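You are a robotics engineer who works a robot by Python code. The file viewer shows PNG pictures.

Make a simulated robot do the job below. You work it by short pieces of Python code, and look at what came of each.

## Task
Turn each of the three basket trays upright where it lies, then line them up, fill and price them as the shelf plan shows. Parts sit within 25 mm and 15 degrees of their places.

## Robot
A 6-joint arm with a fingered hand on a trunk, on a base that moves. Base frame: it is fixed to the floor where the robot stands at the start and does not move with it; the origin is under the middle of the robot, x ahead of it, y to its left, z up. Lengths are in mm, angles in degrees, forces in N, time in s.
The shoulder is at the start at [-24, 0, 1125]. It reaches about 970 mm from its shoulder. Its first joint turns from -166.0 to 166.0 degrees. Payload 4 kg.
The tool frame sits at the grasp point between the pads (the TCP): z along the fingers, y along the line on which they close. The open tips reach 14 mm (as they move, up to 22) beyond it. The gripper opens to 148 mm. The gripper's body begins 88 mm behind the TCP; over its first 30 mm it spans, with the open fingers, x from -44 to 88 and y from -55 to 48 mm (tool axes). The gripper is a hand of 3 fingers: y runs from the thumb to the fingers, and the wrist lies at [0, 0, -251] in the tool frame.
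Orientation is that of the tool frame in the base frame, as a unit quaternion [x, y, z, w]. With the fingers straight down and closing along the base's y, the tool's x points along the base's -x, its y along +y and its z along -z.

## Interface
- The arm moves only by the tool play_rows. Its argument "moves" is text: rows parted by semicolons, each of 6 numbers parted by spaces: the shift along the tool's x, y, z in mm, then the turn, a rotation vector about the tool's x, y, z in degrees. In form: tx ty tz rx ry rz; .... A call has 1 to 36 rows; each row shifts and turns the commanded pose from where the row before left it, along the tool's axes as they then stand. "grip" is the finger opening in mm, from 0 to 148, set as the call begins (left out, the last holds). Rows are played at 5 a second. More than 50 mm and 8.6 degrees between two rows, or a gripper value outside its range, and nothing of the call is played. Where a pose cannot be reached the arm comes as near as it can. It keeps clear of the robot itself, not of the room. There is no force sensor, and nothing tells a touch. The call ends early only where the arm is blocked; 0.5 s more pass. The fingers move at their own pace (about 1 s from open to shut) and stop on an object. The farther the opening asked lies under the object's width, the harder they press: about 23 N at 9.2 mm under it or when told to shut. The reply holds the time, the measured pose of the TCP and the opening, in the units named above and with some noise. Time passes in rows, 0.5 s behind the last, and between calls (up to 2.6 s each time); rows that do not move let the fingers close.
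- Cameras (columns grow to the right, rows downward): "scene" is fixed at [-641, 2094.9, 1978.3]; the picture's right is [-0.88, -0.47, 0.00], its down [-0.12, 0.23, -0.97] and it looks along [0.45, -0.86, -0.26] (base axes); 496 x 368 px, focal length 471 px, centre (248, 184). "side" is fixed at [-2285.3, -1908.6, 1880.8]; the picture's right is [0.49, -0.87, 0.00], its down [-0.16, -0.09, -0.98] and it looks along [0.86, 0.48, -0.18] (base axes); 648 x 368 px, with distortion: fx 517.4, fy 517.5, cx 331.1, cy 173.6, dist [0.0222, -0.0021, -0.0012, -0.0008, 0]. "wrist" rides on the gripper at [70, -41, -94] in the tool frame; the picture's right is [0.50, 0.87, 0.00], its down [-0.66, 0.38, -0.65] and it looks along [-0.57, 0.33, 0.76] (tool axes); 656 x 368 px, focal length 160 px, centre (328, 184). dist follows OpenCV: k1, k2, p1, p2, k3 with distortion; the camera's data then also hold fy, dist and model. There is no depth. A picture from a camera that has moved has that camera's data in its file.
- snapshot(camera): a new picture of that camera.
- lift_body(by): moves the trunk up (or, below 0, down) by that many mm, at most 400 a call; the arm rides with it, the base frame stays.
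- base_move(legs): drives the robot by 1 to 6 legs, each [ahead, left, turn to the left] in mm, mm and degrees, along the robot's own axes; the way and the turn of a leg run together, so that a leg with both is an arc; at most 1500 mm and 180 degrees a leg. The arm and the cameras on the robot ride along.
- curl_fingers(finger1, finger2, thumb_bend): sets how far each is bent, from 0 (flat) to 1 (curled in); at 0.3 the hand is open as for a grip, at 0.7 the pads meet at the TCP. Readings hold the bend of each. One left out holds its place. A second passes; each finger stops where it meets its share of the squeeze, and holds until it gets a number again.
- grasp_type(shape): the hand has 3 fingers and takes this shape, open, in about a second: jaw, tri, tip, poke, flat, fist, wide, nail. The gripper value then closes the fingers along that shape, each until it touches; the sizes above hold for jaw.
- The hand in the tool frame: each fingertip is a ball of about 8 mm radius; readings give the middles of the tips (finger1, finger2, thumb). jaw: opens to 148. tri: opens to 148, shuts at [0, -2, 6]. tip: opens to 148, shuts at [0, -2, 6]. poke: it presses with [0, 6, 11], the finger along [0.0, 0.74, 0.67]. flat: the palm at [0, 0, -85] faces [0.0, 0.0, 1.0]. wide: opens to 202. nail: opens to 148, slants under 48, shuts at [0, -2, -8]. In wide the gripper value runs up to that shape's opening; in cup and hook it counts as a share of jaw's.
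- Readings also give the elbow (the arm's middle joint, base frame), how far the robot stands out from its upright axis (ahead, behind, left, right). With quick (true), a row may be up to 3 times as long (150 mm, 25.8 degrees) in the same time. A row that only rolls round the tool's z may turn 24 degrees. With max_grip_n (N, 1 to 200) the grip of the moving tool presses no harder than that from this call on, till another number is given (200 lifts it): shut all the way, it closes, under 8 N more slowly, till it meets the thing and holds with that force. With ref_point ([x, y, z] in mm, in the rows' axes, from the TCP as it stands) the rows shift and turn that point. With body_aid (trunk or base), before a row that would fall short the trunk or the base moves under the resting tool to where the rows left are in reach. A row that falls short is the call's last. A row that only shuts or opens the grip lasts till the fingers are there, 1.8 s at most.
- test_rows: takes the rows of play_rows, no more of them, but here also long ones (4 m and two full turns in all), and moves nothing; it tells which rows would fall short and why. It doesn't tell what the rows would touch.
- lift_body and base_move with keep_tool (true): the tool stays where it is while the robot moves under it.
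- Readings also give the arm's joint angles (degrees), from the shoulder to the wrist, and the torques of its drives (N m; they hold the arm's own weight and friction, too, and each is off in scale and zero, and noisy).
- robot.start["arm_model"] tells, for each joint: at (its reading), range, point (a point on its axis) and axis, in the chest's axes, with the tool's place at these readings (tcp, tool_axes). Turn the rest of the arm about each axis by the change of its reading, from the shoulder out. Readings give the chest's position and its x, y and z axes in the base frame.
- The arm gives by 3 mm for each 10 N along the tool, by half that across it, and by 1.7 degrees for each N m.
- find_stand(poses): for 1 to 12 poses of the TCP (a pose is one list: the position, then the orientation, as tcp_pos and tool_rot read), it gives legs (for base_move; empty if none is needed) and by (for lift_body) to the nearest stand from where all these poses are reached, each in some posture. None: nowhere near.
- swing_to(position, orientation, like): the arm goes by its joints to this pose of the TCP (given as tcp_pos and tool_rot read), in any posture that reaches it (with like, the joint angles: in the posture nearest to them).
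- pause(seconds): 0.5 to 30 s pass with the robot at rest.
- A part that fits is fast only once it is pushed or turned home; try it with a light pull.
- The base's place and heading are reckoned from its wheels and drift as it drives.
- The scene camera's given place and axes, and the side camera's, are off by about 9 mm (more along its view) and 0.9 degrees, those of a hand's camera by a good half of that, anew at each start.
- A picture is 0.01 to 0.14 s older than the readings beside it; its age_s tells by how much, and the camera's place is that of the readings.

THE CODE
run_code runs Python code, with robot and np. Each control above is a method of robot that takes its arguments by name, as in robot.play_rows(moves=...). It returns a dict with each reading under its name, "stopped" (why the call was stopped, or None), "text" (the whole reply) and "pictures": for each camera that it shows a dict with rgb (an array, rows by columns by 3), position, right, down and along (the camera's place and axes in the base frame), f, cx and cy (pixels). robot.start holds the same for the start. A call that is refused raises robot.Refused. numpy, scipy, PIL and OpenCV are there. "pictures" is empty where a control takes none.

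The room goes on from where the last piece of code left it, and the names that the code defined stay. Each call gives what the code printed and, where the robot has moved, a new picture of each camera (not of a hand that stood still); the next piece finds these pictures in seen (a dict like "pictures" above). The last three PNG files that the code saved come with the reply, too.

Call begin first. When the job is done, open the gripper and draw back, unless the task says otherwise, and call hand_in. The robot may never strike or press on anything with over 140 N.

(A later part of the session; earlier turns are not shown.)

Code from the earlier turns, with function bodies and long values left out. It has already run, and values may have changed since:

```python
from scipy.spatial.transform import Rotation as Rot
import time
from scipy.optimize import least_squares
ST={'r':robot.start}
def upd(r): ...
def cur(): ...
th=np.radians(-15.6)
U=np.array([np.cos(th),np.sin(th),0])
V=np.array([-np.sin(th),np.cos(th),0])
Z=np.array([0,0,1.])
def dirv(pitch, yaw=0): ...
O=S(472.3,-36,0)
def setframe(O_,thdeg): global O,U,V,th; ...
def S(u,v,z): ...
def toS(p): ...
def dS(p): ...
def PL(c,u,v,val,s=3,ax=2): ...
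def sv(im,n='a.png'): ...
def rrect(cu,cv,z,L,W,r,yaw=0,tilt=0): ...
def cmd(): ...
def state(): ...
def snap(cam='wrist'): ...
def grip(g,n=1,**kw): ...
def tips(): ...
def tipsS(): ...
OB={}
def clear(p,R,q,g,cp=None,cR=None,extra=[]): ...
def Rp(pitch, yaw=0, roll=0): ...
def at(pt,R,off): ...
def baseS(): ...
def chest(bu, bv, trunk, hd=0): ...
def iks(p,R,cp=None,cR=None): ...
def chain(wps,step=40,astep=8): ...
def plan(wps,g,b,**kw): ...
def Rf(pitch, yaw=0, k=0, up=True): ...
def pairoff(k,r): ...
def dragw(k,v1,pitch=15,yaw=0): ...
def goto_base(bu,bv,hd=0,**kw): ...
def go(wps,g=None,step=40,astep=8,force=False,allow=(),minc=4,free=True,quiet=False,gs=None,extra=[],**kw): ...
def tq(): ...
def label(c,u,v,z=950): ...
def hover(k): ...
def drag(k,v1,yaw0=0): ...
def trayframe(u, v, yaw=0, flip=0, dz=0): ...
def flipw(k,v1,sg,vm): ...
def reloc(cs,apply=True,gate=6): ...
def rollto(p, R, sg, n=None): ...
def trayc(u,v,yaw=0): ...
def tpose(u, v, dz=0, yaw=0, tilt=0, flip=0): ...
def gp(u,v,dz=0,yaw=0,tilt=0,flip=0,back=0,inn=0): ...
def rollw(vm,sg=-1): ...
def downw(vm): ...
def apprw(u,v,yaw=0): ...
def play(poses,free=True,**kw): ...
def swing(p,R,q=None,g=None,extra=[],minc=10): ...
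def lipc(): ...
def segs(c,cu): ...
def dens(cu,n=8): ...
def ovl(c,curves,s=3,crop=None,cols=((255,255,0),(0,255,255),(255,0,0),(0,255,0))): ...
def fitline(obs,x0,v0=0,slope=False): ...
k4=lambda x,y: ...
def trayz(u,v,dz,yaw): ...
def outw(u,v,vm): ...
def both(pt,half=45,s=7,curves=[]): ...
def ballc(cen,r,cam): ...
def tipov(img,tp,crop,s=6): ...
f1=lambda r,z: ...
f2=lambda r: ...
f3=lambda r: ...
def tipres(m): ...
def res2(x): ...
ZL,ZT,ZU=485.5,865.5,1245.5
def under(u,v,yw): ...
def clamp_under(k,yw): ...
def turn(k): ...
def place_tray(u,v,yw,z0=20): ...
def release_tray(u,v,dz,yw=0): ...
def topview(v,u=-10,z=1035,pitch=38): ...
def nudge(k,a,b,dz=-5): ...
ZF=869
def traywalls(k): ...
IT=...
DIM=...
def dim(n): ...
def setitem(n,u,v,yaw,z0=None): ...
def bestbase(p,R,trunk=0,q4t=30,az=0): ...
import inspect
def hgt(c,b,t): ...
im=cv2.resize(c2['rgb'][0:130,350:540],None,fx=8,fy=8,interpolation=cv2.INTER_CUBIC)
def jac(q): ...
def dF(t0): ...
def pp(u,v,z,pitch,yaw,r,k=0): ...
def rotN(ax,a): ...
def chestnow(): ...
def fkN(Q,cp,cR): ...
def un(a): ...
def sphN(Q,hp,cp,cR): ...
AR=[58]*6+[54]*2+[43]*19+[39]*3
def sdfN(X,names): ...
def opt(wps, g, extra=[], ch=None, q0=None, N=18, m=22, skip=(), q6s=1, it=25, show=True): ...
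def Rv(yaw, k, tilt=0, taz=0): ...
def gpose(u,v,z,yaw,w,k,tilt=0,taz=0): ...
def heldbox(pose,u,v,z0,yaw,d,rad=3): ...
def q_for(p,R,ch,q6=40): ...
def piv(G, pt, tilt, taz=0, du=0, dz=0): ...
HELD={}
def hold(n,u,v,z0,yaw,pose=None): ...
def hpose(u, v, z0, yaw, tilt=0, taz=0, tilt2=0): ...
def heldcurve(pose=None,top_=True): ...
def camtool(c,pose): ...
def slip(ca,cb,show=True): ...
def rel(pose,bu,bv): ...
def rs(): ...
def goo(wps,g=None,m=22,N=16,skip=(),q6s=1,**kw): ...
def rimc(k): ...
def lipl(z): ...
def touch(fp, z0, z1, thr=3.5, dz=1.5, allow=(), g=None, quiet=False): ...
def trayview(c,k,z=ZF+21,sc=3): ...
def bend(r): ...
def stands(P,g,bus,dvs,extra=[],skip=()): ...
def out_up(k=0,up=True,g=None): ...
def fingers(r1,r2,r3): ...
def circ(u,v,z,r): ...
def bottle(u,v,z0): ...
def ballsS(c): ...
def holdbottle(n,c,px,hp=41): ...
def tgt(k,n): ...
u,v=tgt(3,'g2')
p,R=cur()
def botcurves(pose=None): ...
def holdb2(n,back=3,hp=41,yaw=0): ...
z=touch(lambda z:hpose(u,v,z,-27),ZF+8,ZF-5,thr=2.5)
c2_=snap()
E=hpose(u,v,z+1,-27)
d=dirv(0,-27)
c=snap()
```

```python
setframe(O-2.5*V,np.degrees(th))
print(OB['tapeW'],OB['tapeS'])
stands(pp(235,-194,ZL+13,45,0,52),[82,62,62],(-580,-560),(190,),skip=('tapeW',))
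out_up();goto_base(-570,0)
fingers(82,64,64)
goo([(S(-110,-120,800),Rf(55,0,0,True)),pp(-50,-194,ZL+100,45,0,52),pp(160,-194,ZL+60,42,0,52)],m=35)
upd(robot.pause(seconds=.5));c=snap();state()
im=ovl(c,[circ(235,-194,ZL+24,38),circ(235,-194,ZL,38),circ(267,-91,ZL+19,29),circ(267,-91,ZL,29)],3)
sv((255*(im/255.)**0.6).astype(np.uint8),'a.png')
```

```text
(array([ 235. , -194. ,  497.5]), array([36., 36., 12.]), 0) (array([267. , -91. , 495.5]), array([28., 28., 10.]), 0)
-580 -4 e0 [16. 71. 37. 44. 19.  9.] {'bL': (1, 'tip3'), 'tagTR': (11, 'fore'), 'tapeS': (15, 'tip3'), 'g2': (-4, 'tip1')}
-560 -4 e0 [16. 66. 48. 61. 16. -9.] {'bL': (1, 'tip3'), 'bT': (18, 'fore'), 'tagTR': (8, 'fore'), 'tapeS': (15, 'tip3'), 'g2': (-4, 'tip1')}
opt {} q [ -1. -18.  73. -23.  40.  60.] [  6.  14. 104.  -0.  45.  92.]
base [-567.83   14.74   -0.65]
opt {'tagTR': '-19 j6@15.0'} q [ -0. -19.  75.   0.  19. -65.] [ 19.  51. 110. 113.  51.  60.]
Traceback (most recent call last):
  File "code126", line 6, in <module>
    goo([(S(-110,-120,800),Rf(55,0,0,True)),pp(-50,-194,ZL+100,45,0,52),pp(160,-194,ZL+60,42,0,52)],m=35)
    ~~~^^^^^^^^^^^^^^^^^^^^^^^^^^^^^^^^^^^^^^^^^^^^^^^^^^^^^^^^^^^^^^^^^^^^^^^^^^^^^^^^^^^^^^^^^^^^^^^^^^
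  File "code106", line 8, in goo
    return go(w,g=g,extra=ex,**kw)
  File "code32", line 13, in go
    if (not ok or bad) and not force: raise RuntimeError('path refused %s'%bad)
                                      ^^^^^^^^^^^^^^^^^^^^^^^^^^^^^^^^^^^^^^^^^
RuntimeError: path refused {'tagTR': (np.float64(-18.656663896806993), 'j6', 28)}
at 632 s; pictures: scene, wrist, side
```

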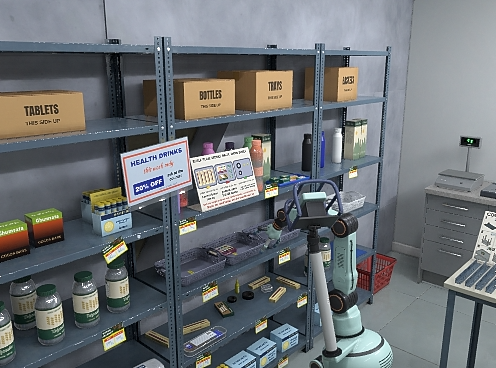

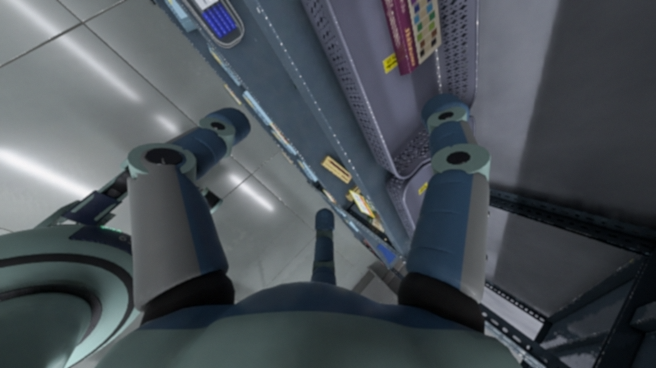

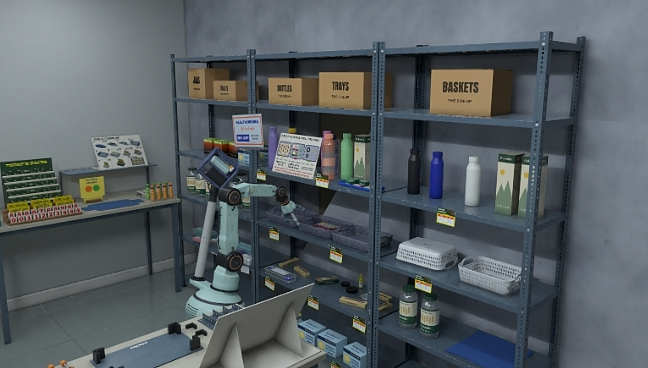

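```python
stands(pp(224,37.5,ZL+13,47,-22,52),[60,62,62],(-570,),(-22,),skip=('pens',))
fingers(70,66,66)
goo([(S(-110,40,800),Rf(55,-10,0,True)),pp(-40,100,ZL+100,47,-22,52),pp(224-30,37.5+12,ZL+55,47,-22,52)],m=35)
upd(robot.pause(seconds=.5));c=snap();state()
def boxc(n,top_=True):
    u,v,y=IT[n];d=dim(n);return rrect(u,v,OB[n][0][2]+d[2]/2*(1 if top_ else -1),d[1],d[0],.5,y)
sv(ovl(c,[boxc('pens'),boxc('pens',False),circ(267,-91,ZL+19,29),circ(235,-194,ZL+24,38)],3),'a.png')
```

```text
-570 10 e0 [ -7.  64.  51. -62.  24. 141.] {'bL': (2, 'tip3'), 'bT': (9, 'fore')}
opt {'bT': '-14 fore@15.0'} q [-22. -19.  66. -86.  23.  60.] [ -0.  54. 112.   0.  53. 167.]
Traceback (most recent call last):
  File "code127", line 3, in <module>
    goo([(S(-110,40,800),Rf(55,-10,0,True)),pp(-40,100,ZL+100,47,-22,52),pp(224-30,37.5+12,ZL+55,47,-22,52)],m=35)
    ~~~^^^^^^^^^^^^^^^^^^^^^^^^^^^^^^^^^^^^^^^^^^^^^^^^^^^^^^^^^^^^^^^^^^^^^^^^^^^^^^^^^^^^^^^^^^^^^^^^^^^^^^^^^^^
  File "code106", line 8, in goo
    return go(w,g=g,extra=ex,**kw)
  File "code32", line 13, in go
    if (not ok or bad) and not force: raise RuntimeError('path refused %s'%bad)
                                      ^^^^^^^^^^^^^^^^^^^^^^^^^^^^^^^^^^^^^^^^^
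RuntimeError: path refused {'bT': (np.float64(-14.149800779033512), 'fore', 24)}
at 633 s; pictures: scene, wrist, side
```

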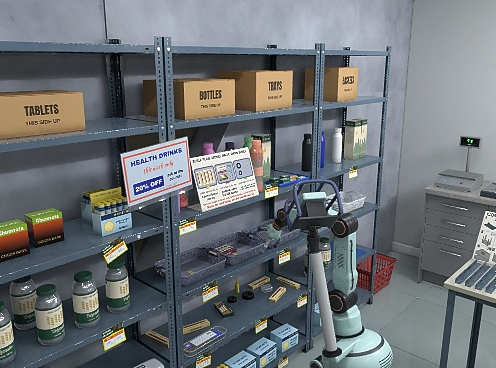

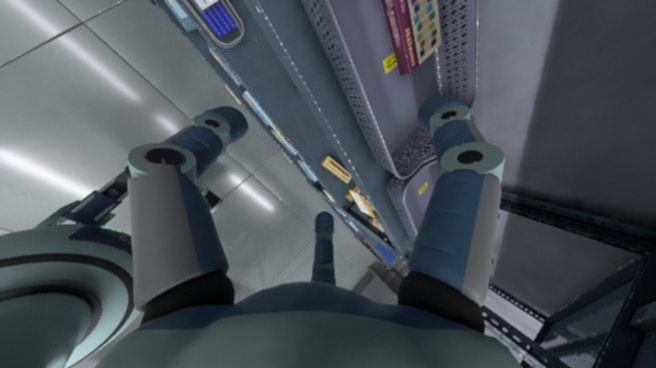

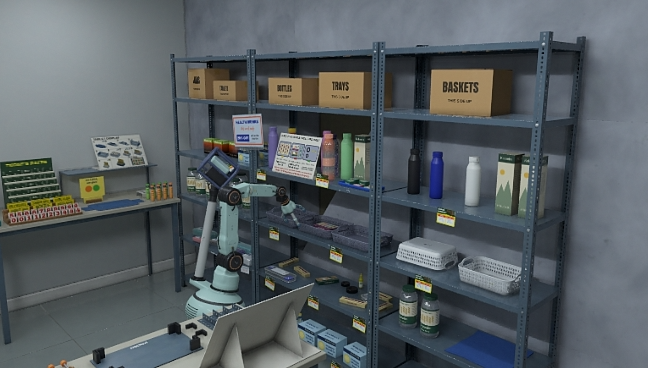

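```python
def ikN(p,R,Q,cps,cR,it=25):
    # same pose, many chest places
    Q=np.array(Q,float);z3=np.zeros(3)
    def err(Q):
        a,B,_=fkN(Q,z3,cR);return np.c_[p-(a+cps),300*Rot.from_matrix(R@B.transpose(0,2,1)).as_rotvec()]
    for _ in range(it):
        e=err(Q);J=np.stack([(e-err(Q+np.eye(6)[j]*.05))/.05 for j in range(6)],2)
        dq=np.linalg.solve(J.transpose(0,2,1)@J+.3*np.eye(6),np.einsum('nij,ni->nj',J,e)[...,None])[...,0]
        dq*=np.minimum(1,20/(np.abs(dq).max(1,keepdims=True)+1e-9));Q=Q+dq;Q[:,2]=np.clip(Q[:,2],14,150)
    fl=Q[:,4]<0;Q[fl,3]+=180;Q[fl,5]+=180;Q[fl,4]*=-1
    Q[:,[3,5]]=(Q[:,[3,5]]+180)%360-180
    return Q,np.linalg.norm(err(Q),axis=1)
def findstand(poses,g,extra=[],trunk=0,bus=None,bvs=None,cap=30,top_=3,pref=None):
    v=toS(poses[0][0])[1];bus=np.arange(-720,-399,10) if bus is None else bus;bvs=v+np.arange(-400,401,25) if bvs is None else bvs
    Bs=np.array([(a,b) for a in bus for b in bvs if not(a<-590 and b<-240)]);cps=np.array([chest(a,b,trunk)[0] for a,b in Bs]);cR=chest(0,0,trunk)[1]
    sc=np.full(len(Bs),99.);out=[];names=['bT','bU','bL','b4','postL','postR','tagTL','tagTR','tagUL','tagUR','plan','sign'];tie=np.zeros(len(Bs))
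    for p,R in poses:
        w=(p-R[:,2]*251-cps)@cR;Q=np.zeros((len(Bs),6));Q[:,0]=-np.degrees(np.arctan2(w[:,1],w[:,0]-30));Q[:,1:]=[35,65,0,40,q_for(p,R,(cps[len(cps)//2],cR))[6]]
        Q,e=ikN(p,R,Q,cps,cR);X=sphN(Q,np.zeros((0,3)),np.zeros(3),cR)+(cps@np.stack([U,V,Z],1))[:,None]
        d=(sdfN(X,names)-np.array(AR)[:,None]).min((1,2))
        s_=np.min([np.minimum(d,cap),(Q[:,2]-22)*4,(134-Q[:,2])*3,(Q[:,4]-10)*4,(113-Q[:,4])*4,(166-np.abs(Q[:,5]))*1.5,(158-np.abs(Q[:,3]))*1.5,100-e*50],0)
        sc=np.minimum(sc,s_);out.append((Q,d));tie+=-np.abs(Q[:,3])*.01+np.minimum(d,80)*.02
    if pref is not None: tie-=np.linalg.norm(Bs-pref,axis=1)*.01
    o=np.argsort(-(sc+tie))[:top_]
    for i in o: print(Bs[i].round(),'score %.0f'%sc[i],[(Q[i].round().astype(int).tolist(),int(d[i])) for Q,d in out])
    return tuple(Bs[o[0]])
ps=[pp(224,37.5,ZL+13,42,-22,52),pp(224-30,37.5+12,ZL+45,42,-22,52),pp(50,0,ZL+13,42,-30,52)]
t_=time.time();B=findstand(ps,[60,62,62]);print(time.time()-t_)
```

```text
[-620.   58.] score 25 [([-4, 75, 30, -51, 25, 126], 53), ([-5, 62, 52, -72, 21, 148], 24), ([-3, 49, 92, -124, 30, -149], 108)]
[-620.   83.] score 24 [([-2, 74, 31, -50, 23, 124], 52), ([-3, 62, 53, -72, 19, 148], 23), ([0, 49, 92, -128, 29, -147], 108)]
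[-620.  108.] score 24 [([0, 74, 31, -48, 22, 121], 51), ([-1, 61, 53, -72, 18, 146], 23), ([2, 49, 92, -132, 27, -145], 108)]
5.113070011138916
at 633 s; pictures: none, as the robot has not moved
```

```python
src=inspect.getsource(findstand).replace("        sc=np.minimum(sc,s_);","        if out: s_=np.minimum(s_,(170-np.abs(Q[:,[3,5]]-out[-1][0][:,[3,5]]).max(1)))\n        sc=np.minimum(sc,s_);").replace("np.arange(-400,401,25)","np.arange(-500,501,40)").replace("np.arange(-720,-399,10)","np.arange(-720,-399,15)")
exec(src)
B=findstand(ps,[60,62,62])
ps[2]=pp(50,0,ZL+13,42,-5,52);B=findstand(ps,[60,62,62])
```

```text
[-495.  493.] score 9 [([33, 75, 35, 53, 16, 7], 33), ([34, 63, 56, 85, 14, -26], 8), ([43, 57, 81, 137, 23, -80], 99)]
[-465.  533.] score 5 [([37, 75, 35, 60, 19, -2], 29), ([38, 63, 56, 86, 17, -30], 4), ([48, 59, 79, 127, 25, -73], 96)]
[-480.  533.] score 3 [([37, 81, 23, 45, 23, 15], 48), ([38, 66, 50, 76, 17, -19], 11), ([47, 59, 76, 125, 23, -71], 100)]
[-495.  493.] score 9 [([33, 75, 35, 53, 16, 7], 33), ([34, 63, 56, 85, 14, -26], 8), ([49, 62, 70, 96, 39, -62], 124)]
[-465.  533.] score 5 [([37, 75, 35, 60, 19, -2], 29), ([38, 63, 56, 86, 17, -30], 4), ([53, 65, 65, 91, 42, -59], 123)]
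[-480.  533.] score 3 [([37, 81, 23, 45, 23, 15], 48), ([38, 66, 50, 76, 17, -19], 11), ([52, 66, 62, 89, 41, -56], 127)]
at 633 s; pictures: none, as the robot has not moved
```

```python
goto_base(-620,58)
goo([(S(-130,60,800),Rf(60,0,0,True)),pp(-10,80,ZL+100,62,-8,52),pp(120,70,ZL+70,50,-15,52),pp(224-30,37.5+12,ZL+45,42,-22,52)],m=30)
upd(robot.pause(seconds=.5));c=snap();state()
def boxc(n,top_=True):
    u,v,y=IT[n];d=dim(n);return rrect(u,v,OB[n][0][2]+d[2]/2*(1 if top_ else -1),d[1],d[0],.5,y)
sv(ovl(c,[boxc('pens'),boxc('pens',False),circ(267,-91,ZL+19,29),circ(235,-194,ZL+24,38)],3),'a.png')
```

```text
base [-623.03   57.64   -0.55]
opt {} q [ -9. -18.  50. -71.  22.  59.] [ -0.  63. 104.   1.  46. 146.]
t 641.4 tcpS [207.28  46.28 554.1 ] z [0.69, -0.28, -0.67] y [-0.01, -0.93, 0.37] gap 104.4 q [ -5.7  63.2  49.5 -69.   22.4 145.1] trunk -2.0
at 641 s; pictures: scene, wrist, side, a.png
```

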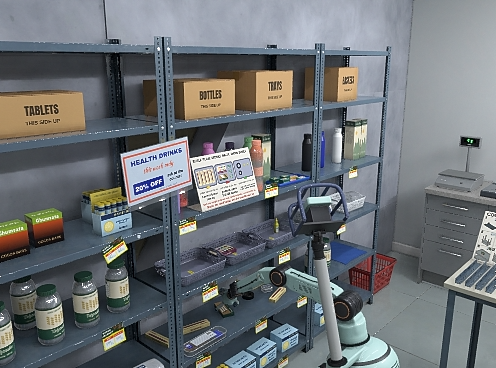

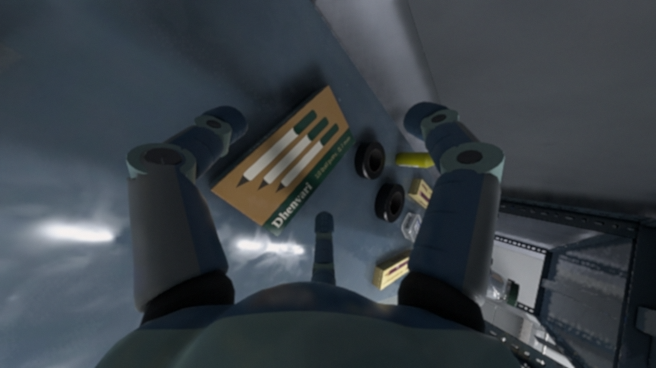

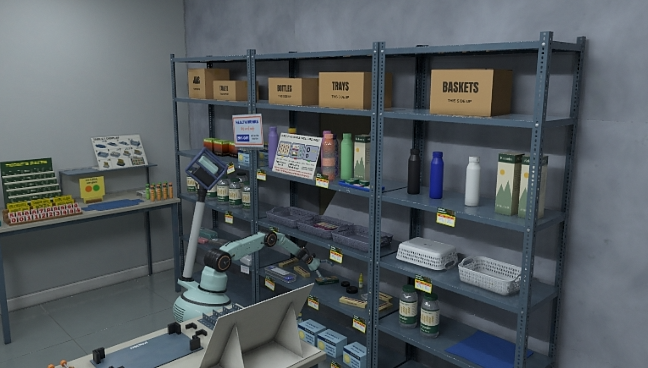

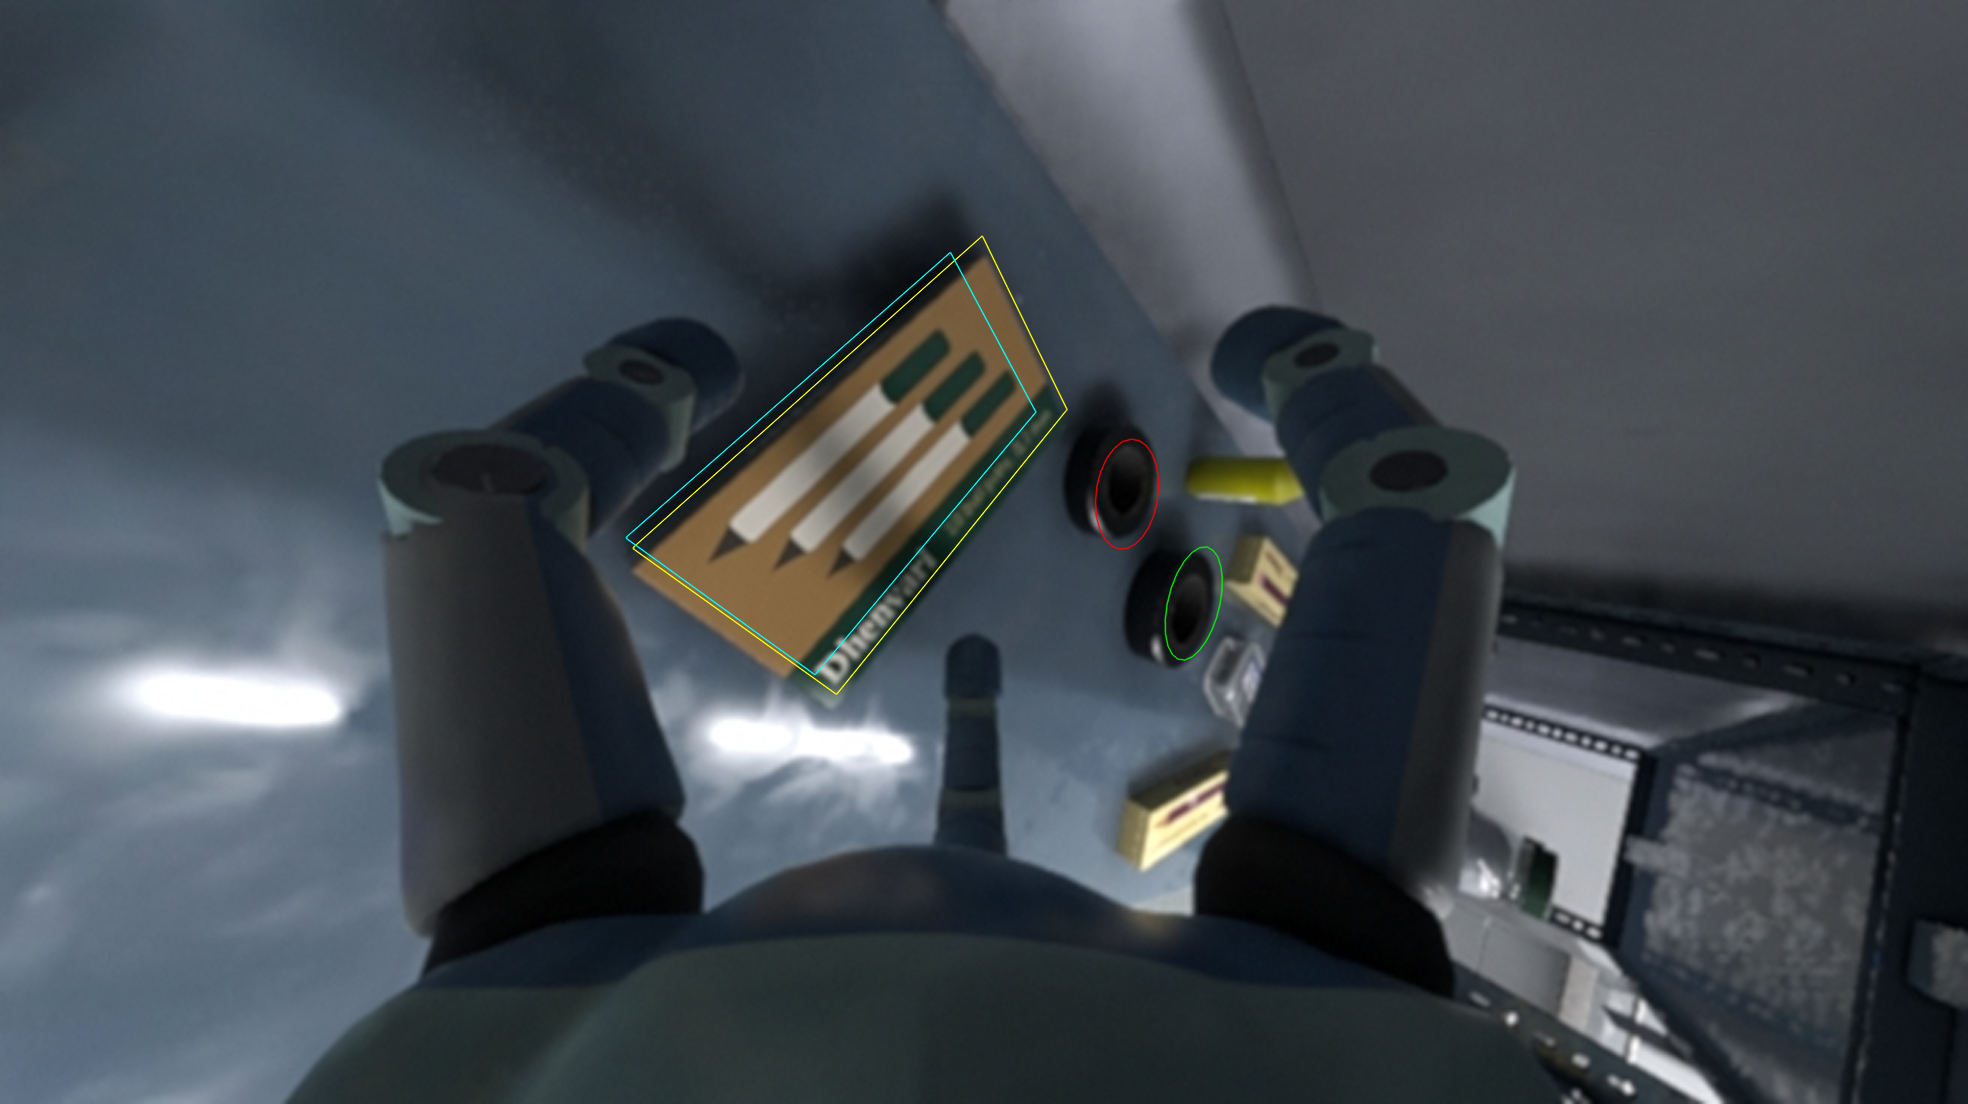

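```python
def fitbox(n,c,pxs,z=None,s=3,free=False,z0=None,off=(0,0)):
    d=dim(n);z0=ZL if z0 is None else z0;z=z0+d[2] if z is None else z
    Pp=np.array([PL(c,x+off[0]*s,y+off[1]*s,z,s=s)[:2] for x,y in pxs]);u,v,y=IT[n]
    def cs(x):
        a=np.radians(x[2]);L,W_=(x[3],x[4]) if free else d[:2]
        return np.array([[x[0]+i*L/2*np.cos(a)-j*W_/2*np.sin(a),x[1]+i*L/2*np.sin(a)+j*W_/2*np.cos(a)] for i in(-1,1) for j in(-1,1)])
    x0=np.array([u,v,y,d[0],d[1]],float)
    def f(x):
        C=cs(x);return np.r_[np.concatenate([C[np.linalg.norm(C-p,axis=1).argmin()]-p for p in Pp]),(x[3:]-d[:2])*.01]
    s_=least_squares(f,x0);print(n,s_.x.round(1),'res',np.abs(s_.fun).max().round(1));setitem(n,*s_.x[:3],z0);return s_.x
DIM['pens']=(74,149,20)
fitbox('pens',c,[(985,257),(1068,416),(833,709),(632,570)],free=True)
u,v,y=IT['pens']
go([pp(u,v,ZL+30,42,y-90,51),pp(u,v,ZL+17,42,y-90,51)],step=12,allow=('pens',))
upd(robot.pause(seconds=.5));c=snap();print(tipsS())
sv(ovl(c,[boxc('pens')]+ballsS(c),3,(100,0,560,300)),'a.png')
```

```text
pens [219.3  35.7  67.8  72.5 151.1] res 1.4
chk n=5 err 0.0 dq 7 q4 31..50 q5 -69..-52 q6 22..25 q7 127..145 {'bL': '3 tip2@4', 'pens': '13 tip3@3'}
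Traceback (most recent call last):
  File "code131", line 14, in <module>
    go([pp(u,v,ZL+30,42,y-90,51),pp(u,v,ZL+17,42,y-90,51)],step=12,allow=('pens',))
    ~~^^^^^^^^^^^^^^^^^^^^^^^^^^^^^^^^^^^^^^^^^^^^^^^^^^^^^^^^^^^^^^^^^^^^^^^^^^^^^
  File "code32", line 13, in go
    if (not ok or bad) and not force: raise RuntimeError('path refused %s'%bad)
                                      ^^^^^^^^^^^^^^^^^^^^^^^^^^^^^^^^^^^^^^^^^
RuntimeError: path refused {'bL': (np.float64(3.0918899291943944), 'tip2', 4)}
at 641 s; pictures: none, as the robot has not moved
```

```python
DIM['pens']=(73,150,20);setitem('pens',u,v,y)
go([pp(u,v,ZL+30,42,y-90,51)],step=12,allow=('pens',),quiet=True)
fingers(70,58,58)
go([pp(u,v,ZL+14,42,y-90,51)],step=8,allow=('pens','bL'))
upd(robot.pause(seconds=.5));c=snap();print(tipsS())
fingers(70,46,46);print(tips(),tipsS());ca=snap()
sv(np.hstack([ovl(c,[boxc('pens')],3,(170,50,460,260)),ovl(ca,[boxc('pens')]+ballsS(ca),3,(170,50,460,260))]),'a.png')
```

```text
chk n=2 err 0.0 dq 2 q4 30..34 q5 -53..-52 q6 25..25 q7 126..127 {'bL': '3 tip2@1', 'pens': '5 tip3@1'}
[[279.87  11.46 571.3 ]
 [198.97 -10.56 497.86]
 [236.25  82.97 497.37]]
[[ 61.5  35.2   6. ]
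 [-44.7  27.7   6.5]
 [  0.2 -42.5   6.5]] [[279.95  11.34 571.22]
 [203.31  -8.13 499.94]
 [236.95  68.07 502.46]]
at 646 s; pictures: scene, wrist, side, a.png
```

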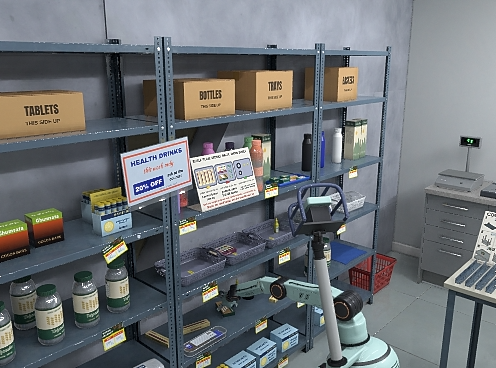

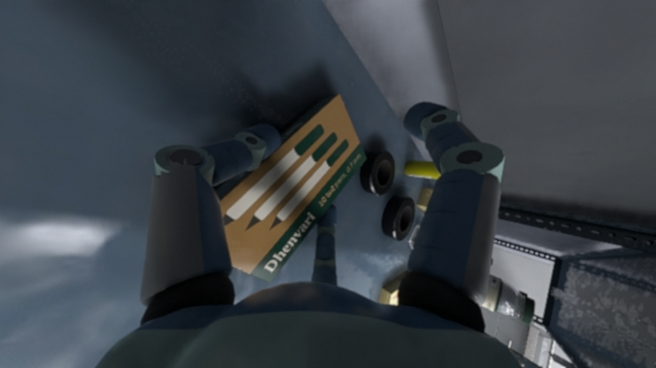

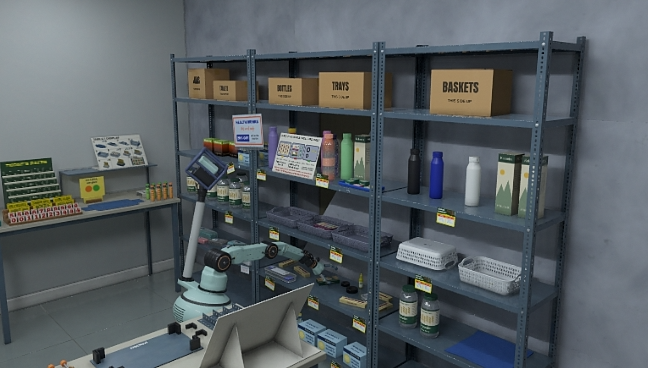

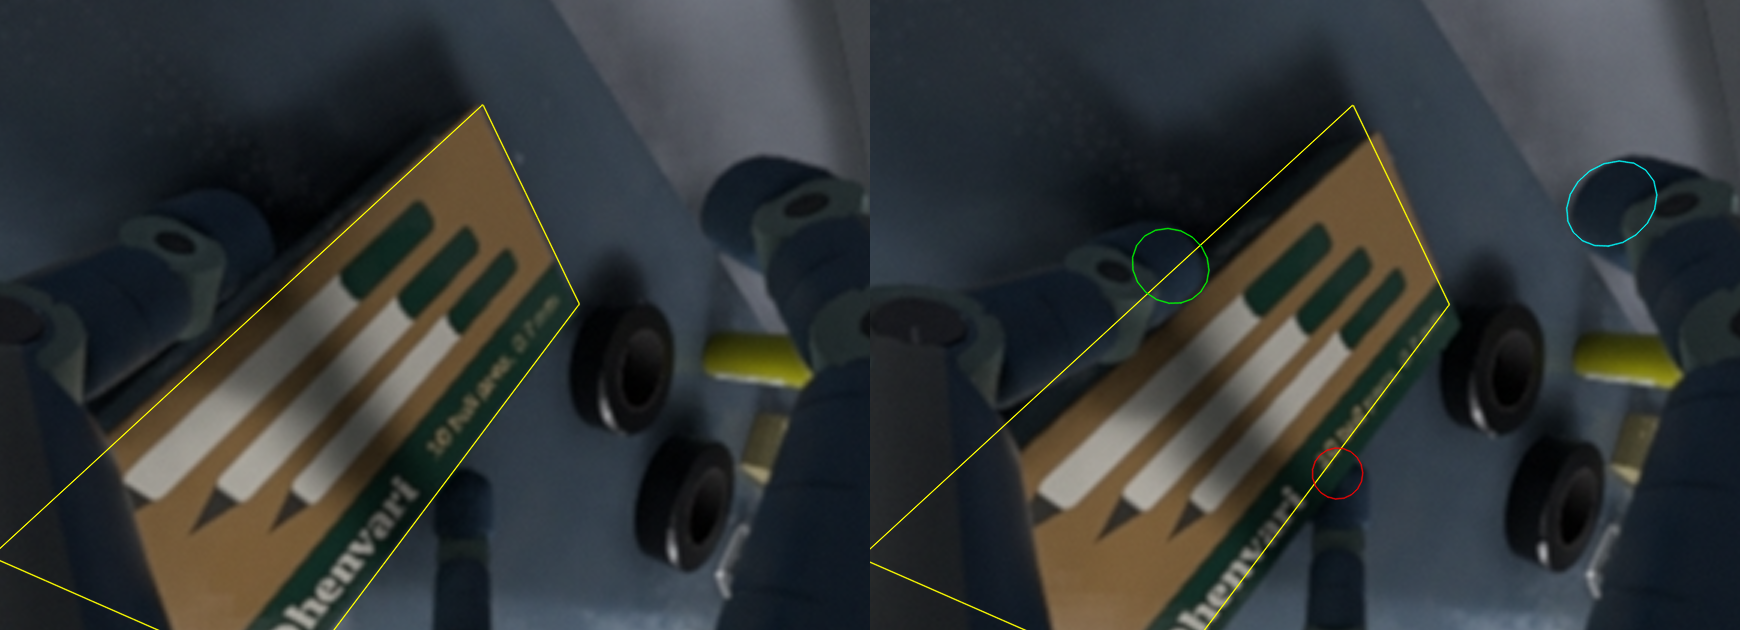

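```python
fitbox('pens',ca,[(1378-870+510,132+150),(1461-870+510,324+150)])
u2,v2,y2=IT['pens']
hold('pens',u2,v2,ZL,y2)
go([hpose(u2,v2,ZL+8,y2),hpose(u2-25,v2+10,ZL+12,y2)],step=6,extra=HELD['ex'],allow=('bL',))
upd(robot.pause(seconds=1));cb=snap();print(tips(),ST['r']['bend']);slip(ca,cb)
upd(robot.pause(seconds=3));cc=snap();print(tips());slip(cb,cc)
sv(ovl(cc,[heldcurve()],3,(170,50,460,300)),'a.png')
```

```text
pens [219.2  27.8  65.3  73.  150. ] res 0.2
chk n=7 err 0.0 dq 5 q4 30..48 q5 -70..-52 q6 22..25 q7 126..146 {'bL': '4 held@0'}
[[ 61.5  35.2   6. ]
 [-45.8  26.5   6.4]
 [  0.1 -44.3   4.6]] [0.36, 0.45, 0.5]
slip n 61 shift [ 0.02  1.01 -0.77] turn [ 0.41 -0.75 -1.27]
[[ 61.5  35.2   6. ]
 [-45.8  26.5   6.4]
 [  0.1 -44.3   4.6]]
slip n 63 shift [-0.01  0.03  0.01] turn [-0.02 -0.08  0.03]
at 652 s; pictures: scene, wrist, side, a.png
```

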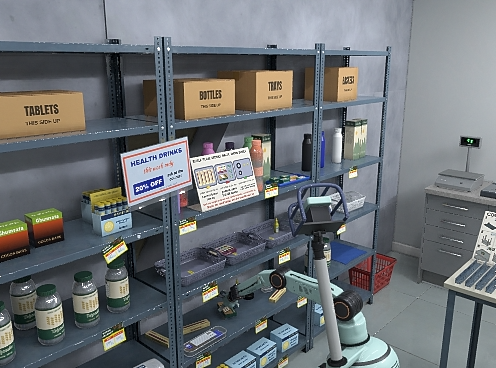

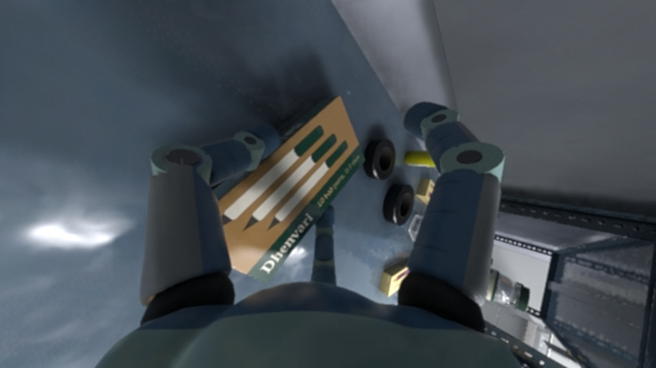

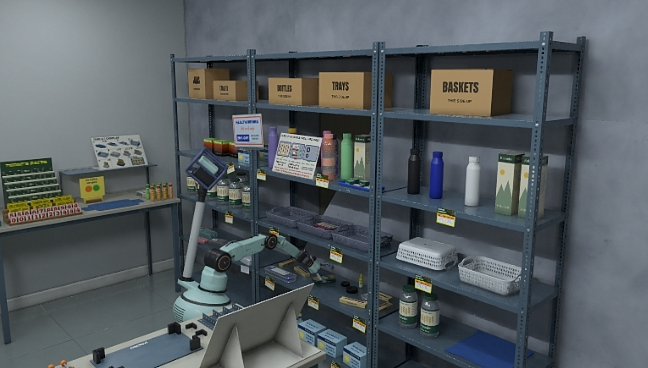

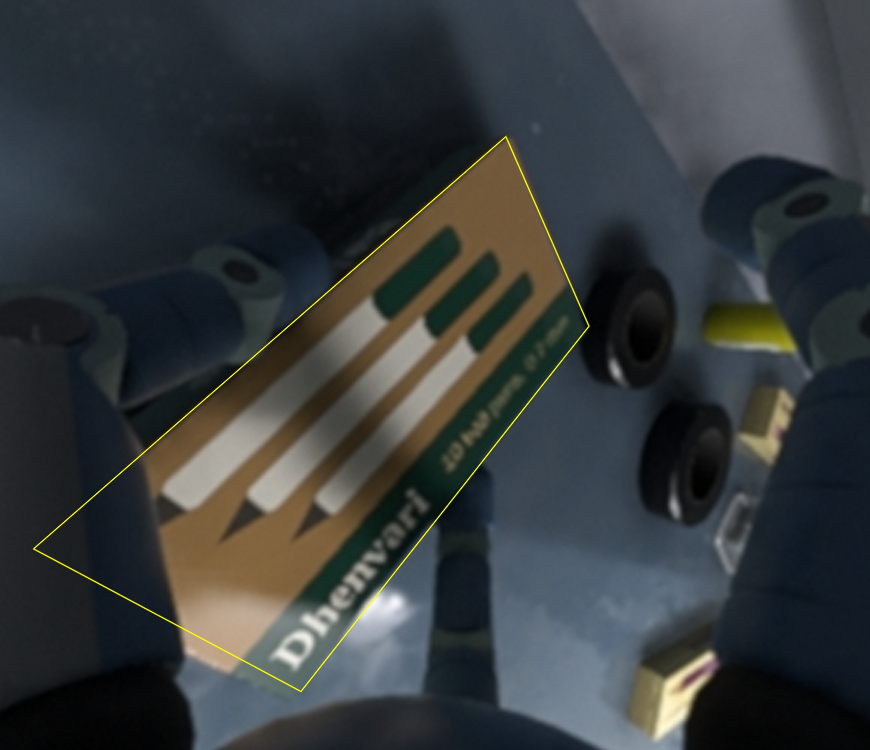

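```python
DIM['pens']=(71,150,20);HELD['ex']=heldbox(hpose(0,0,0,0),0,0,0,0,dim('pens'))
print(tgt(2,'pens'))
for tl,dz,uu in ((0,3,110),(5,5,111),(8,6,112)):
    Ef=hpose(uu,47,ZF+dz,0.9,tl)
    print(tl,{k:(round(x[0],1),x[1]) for k,x in clear(*Ef,None,[70,54,50],extra=HELD['ex']).items() if x[0]<15})
Ef=hpose(111,47,ZF+5,0.9,5)
B=findstand([hpose(-60,47,975,20),hpose(111,47,955,0.9),Ef],rs())
```

```text
(np.float64(105.72902627153685), np.float64(47.1614054903157))
0 {'bT': (np.float64(6.5), 'held'), 't2F0': (np.float64(5.0), 'f2.2'), 't2F1': (np.float64(5.5), 'f2.1'), 't2F2': (np.float64(9.5), 'f2.1'), 't2L2': (np.float64(9.6), 'palm'), 't2Lh': (np.float64(-1.0), 'palm'), 'pastel': (np.float64(-5.1), 'f3.2')}
5 {'bT': (np.float64(5.6), 'held'), 't2F0': (np.float64(3.5), 'f2.1'), 't2F1': (np.float64(3.2), 'f2.1'), 't2F2': (np.float64(7.5), 'f2.1'), 't2L2': (np.float64(11.1), 'palm'), 't2Lh': (np.float64(-0.6), 'palm'), 'pastel': (np.float64(-0.6), 'f3.2')}
8 {'bT': (np.float64(4.8), 'held'), 't2F0': (np.float64(2.9), 'f2.1'), 't2F1': (np.float64(2.4), 'f2.1'), 't2F2': (np.float64(7.2), 'f2.1'), 't2L2': (np.float64(11.6), 'palm'), 't2Lh': (np.float64(-0.4), 'palm'), 'pastel': (np.float64(3.1), 'f3.2')}
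[-435.  540.] score 1 [([54, 3, 89, -5, 34, 82], 72), ([34, 36, 34, -32, 70, 118], 0), ([34, 30, 59, -37, 52, 133], 69)]
[-465.  500.] score 0 [([47, 1, 90, -14, 36, 93], 75), ([29, 39, 27, -34, 76, 120], 0), ([29, 31, 56, -39, 56, 137], 73)]
[-420.  540.] score 0 [([56, 2, 91, -3, 33, 79], 71), ([35, 32, 42, -32, 67, 120], 0), ([35, 27, 64, -37, 50, 134], 64)]
at 652 s; pictures: none, as the robot has not moved
```

```python
def heldS():
    p,R=cur();B=R@HELD['M'];x=dS(B[:,0]);return np.r_[toS(p+R@HELD['c']),np.degrees(np.arctan2(x[1],x[0]))]
h=heldS();print(h);b=baseS()
goto_base(b[0]-(h[0]-45),b[1]);h=heldS();print(h)
z=touch(lambda z:hpose(43,h[1],z,y2),ZL+5,ZL-5,thr=2.5)
go([hpose(43,h[1],z+1.5,y2)],quiet=True,free=False,allow=('bL',))
fingers(70,56,56);HELD.clear();setitem('pens',43,h[1],y2)
p,R=cmd();go([(p+35*Z,R)],step=12,allow=('pens','bL'),quiet=True)
goo([(S(20,h[1],600),Rf(68,0,1,False))],N=8);grip(148,2)
upd(robot.pause(seconds=.5));c=snap();state()
sv(ovl(c,[boxc('pens'),lipl(ZL)],3),'a.png')
```

```text
[194.04  37.49 496.12  65.2 ]
base [-771.38   55.34   -0.75]
[ 46.2   39.01 497.12  65.2 ]
touch [(489.0, -0.3), (487.5, -0.6), (486.0, -0.6), (484.5, 1.9), (483.0, 3.1)]
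opt {} q [ -5.  61.  34. -72.  22. 118.] [  1.  62.  52.   1.  49. 148.]
t 662.7 tcpS [ 21.38  37.18 598.9 ] z [0.38, 0.0, -0.93] y [-0.46, -0.87, -0.19] gap 147.5 q [  1.   61.4  33.8   1.2  48.7 117.7] trunk -2.0
at 663 s; pictures: scene, wrist, side, a.png
```

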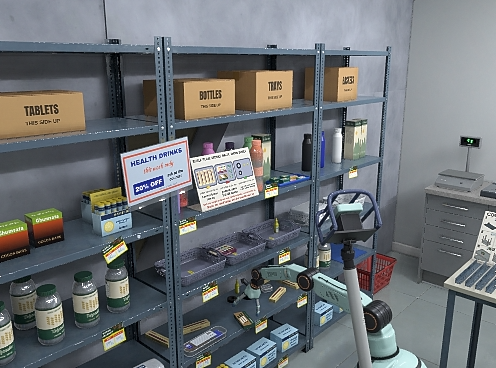

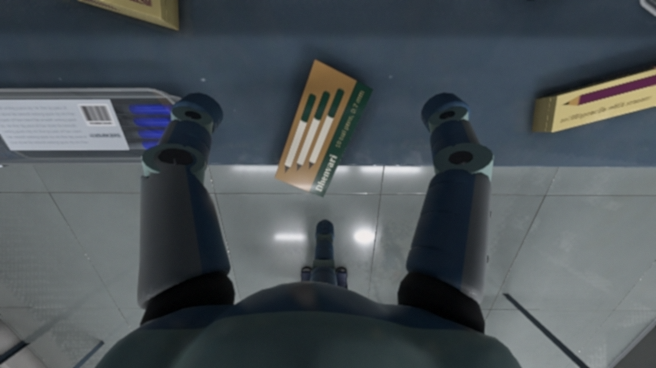

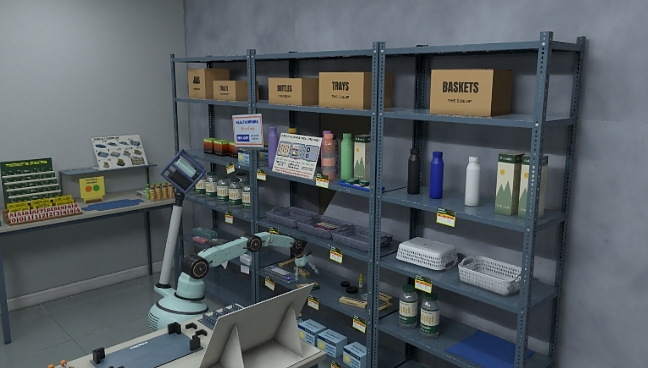

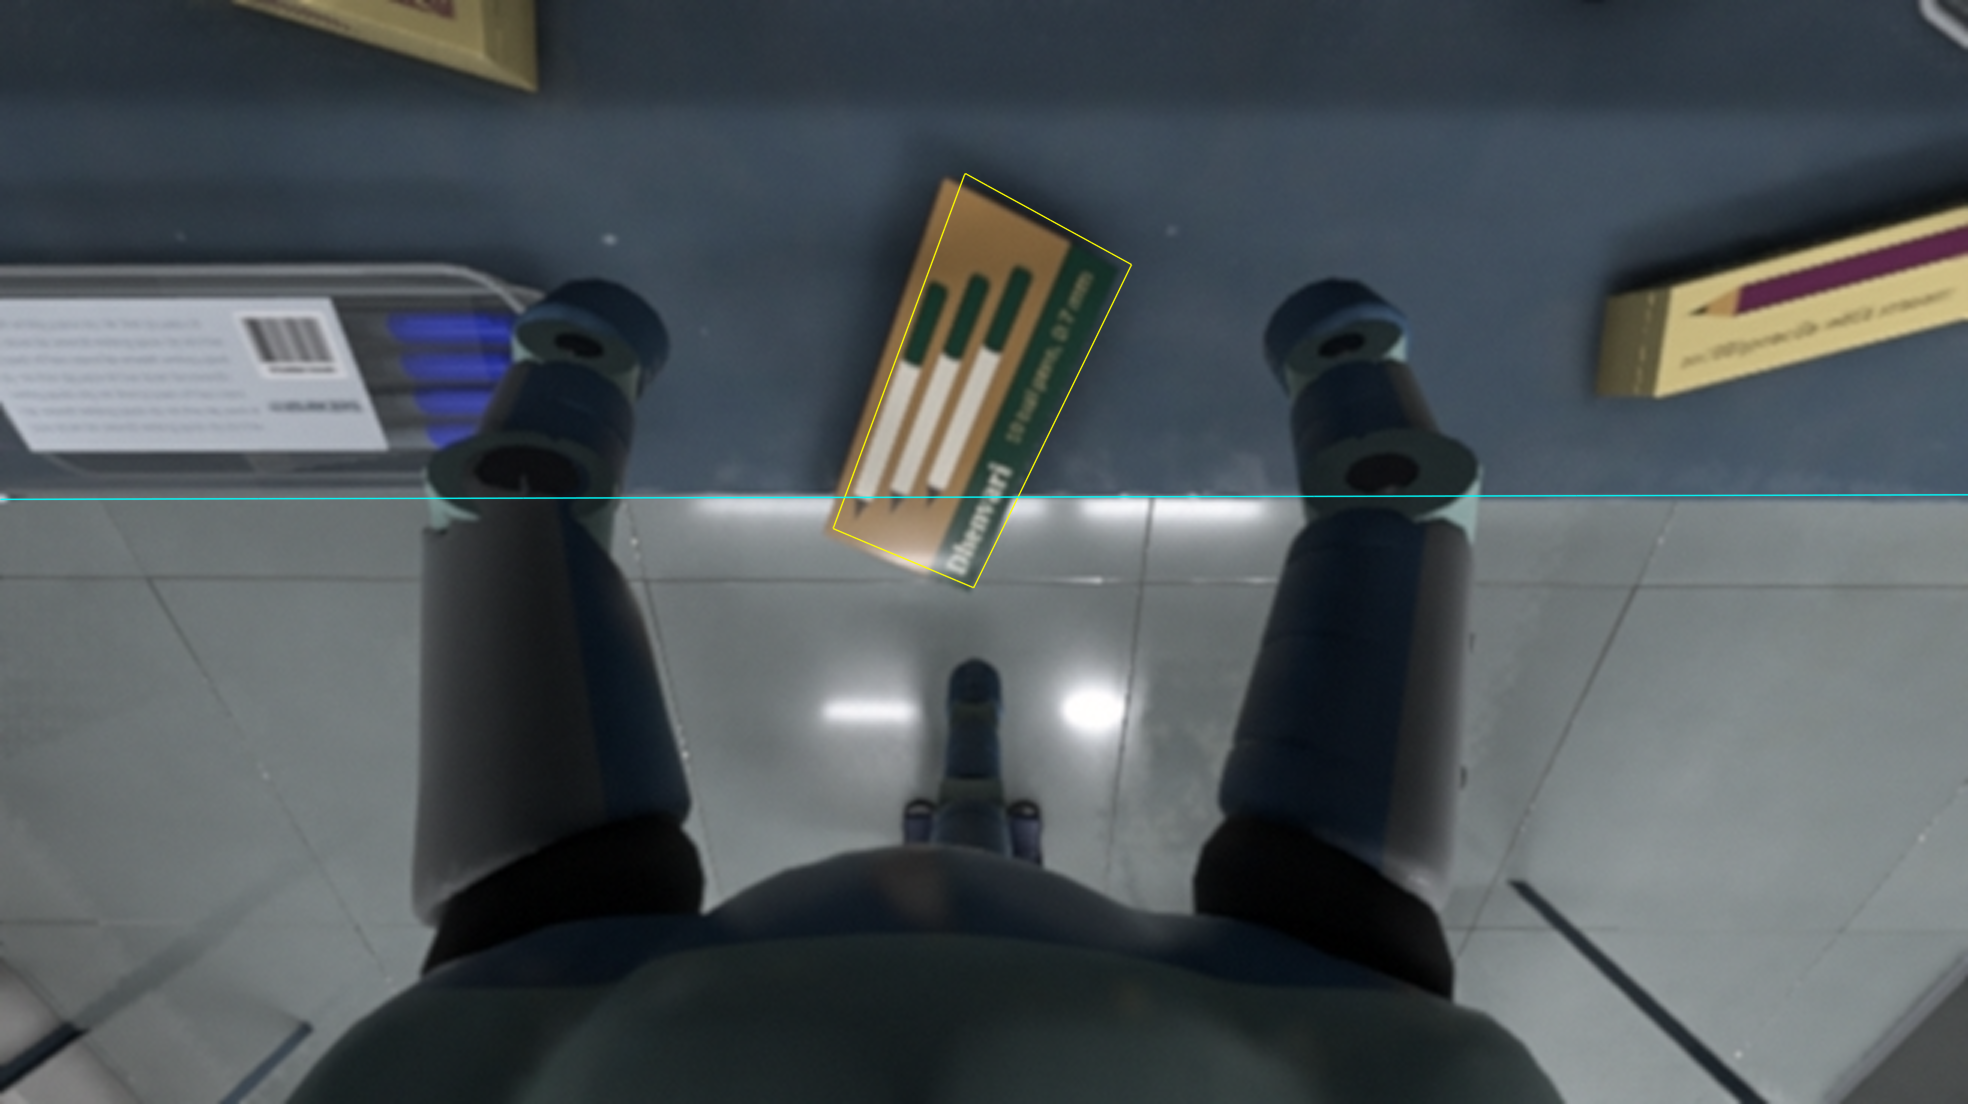

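```python
x=fitbox('pens',c,[(946,177),(1119,267),(966,592),(824,533)],free=True)
u,v,y=IT['pens']
for k,ya in ((2,180),(0,0)):
    Gt=gpose(u,v,ZL+12.5,y+ya,71,k);OBs=OB['pens'];hold('pens',u,v,ZL,y,Gt);OB['pens']=OBs
    for tl,dz,uu in ((0,2,108),(0,2,110),(3,3,110)):
        Ef=hpose(uu,47,ZF+1.5+dz,0.9,tl)
        print(k,tl,uu,{n:(round(float(x[0]),1),x[1]) for n,x in clear(*Ef,None,[62]*3,extra=HELD['ex']).items() if x[0]<12})
HELD.clear()
G=gpose(u,v,ZL+12.5,y+180,71,2)
B=findstand([G,(G[0]+22*Z-20*U,G[1])],[66]*3,bus=np.arange(-700,-600,5),bvs=[v])
```

```text
pens [ 41.2  43.8  66.1  72.3 150.4] res 0.5
2 0 108 {'bT': (7.0, 'held'), 't2F0': (2.0, 'f3.2'), 't2F1': (2.7, 'f3.2'), 't2F2': (6.8, 'f3.1'), 'pastel': (9.9, 'f1.2')}
2 0 110 {'bT': (7.0, 'held'), 't2F0': (3.8, 'f3.2'), 't2F1': (4.7, 'f3.2'), 't2F2': (8.8, 'f3.1'), 'pastel': (7.9, 'f1.2')}
2 3 110 {'bT': (6.2, 'held'), 't2F0': (1.5, 'f3.2'), 't2F1': (2.9, 'f3.1'), 't2F2': (5.7, 'f3.1'), 'pastel': (9.6, 'f1.2')}
0 0 108 {'bT': (7.0, 'held'), 't2F0': (5.3, 'f3.2'), 't2F1': (7.5, 'f3.1'), 't2F2': (11.1, 'f3.1'), 'pastel': (5.9, 'f1.2')}
0 0 110 {'bT': (7.0, 'held'), 't2F0': (7.3, 'f3.2'), 't2F1': (9.5, 'f3.1'), 'pastel': (4.3, 'f1.2')}
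0 3 110 {'bT': (6.2, 'held'), 't2F0': (5.7, 'f3.2'), 't2F1': (7.6, 'f3.1'), 't2F2': (9.9, 'f3.1'), 'pastel': (6.6, 'f1.2')}
[-655.   44.] score -5 [([-1, 73, 23, 0, 71, -65], 15), ([-1, 62, 43, 0, 62, -65], -5)]
[-650.   44.] score -7 [([-1, 70, 29, 0, 67, -65], 11), ([-1, 60, 45, 0, 60, -65], -6)]
[-645.   44.] score -8 [([-1, 68, 34, 0, 65, -65], 8), ([-1, 59, 48, 0, 59, -65], -8)]
at 663 s; pictures: none, as the robot has not moved
```

```python
DIM['pens']=(72,150,20);setitem('pens',u,v,y)
G=gpose(u,v,ZL+12,y,72,0);d=dirv(0,y-90)
go([(S(-60,v,600),Rf(75,0,1,False))],quiet=True)
goto_base(-660,v)
goo([(G[0]-60*d+40*Z-30*U,piv((G[0],G[1]),toS(G[0]),12)[1]),(G[0]-50*d+20*Z,piv(G,toS(G[0]),4)[1])],g=124,N=10)
upd(robot.pause(seconds=.5));c=snap();state()
sv(ovl(c,[boxc('pens'),lipl(ZL)],3),'a.png')
```

```text
STOPPED: stopped in leg 1: the robot was blocked (the scanner: something stands in an arm's way); the commanded pose is now the measured one
base [-700.26   51.95   -1.05]
opt {'bT': '12 wrist@0.0', 'pens': '12 tip2@9.0'} q [-1. 47. 49. -0. 42. -6.] [  1.  59.  62.   1.  54. 118.]
t 673.8 tcpS [-10.9   52.07 524.2 ] z [0.07, -0.0, -1.0] y [0.99, 0.11, 0.07] gap 123.3 q [-0.8 59.4 48.2 -0.3 54.7 -5.8] trunk -2.0
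at 674 s; pictures: scene, wrist, side, a.png
```

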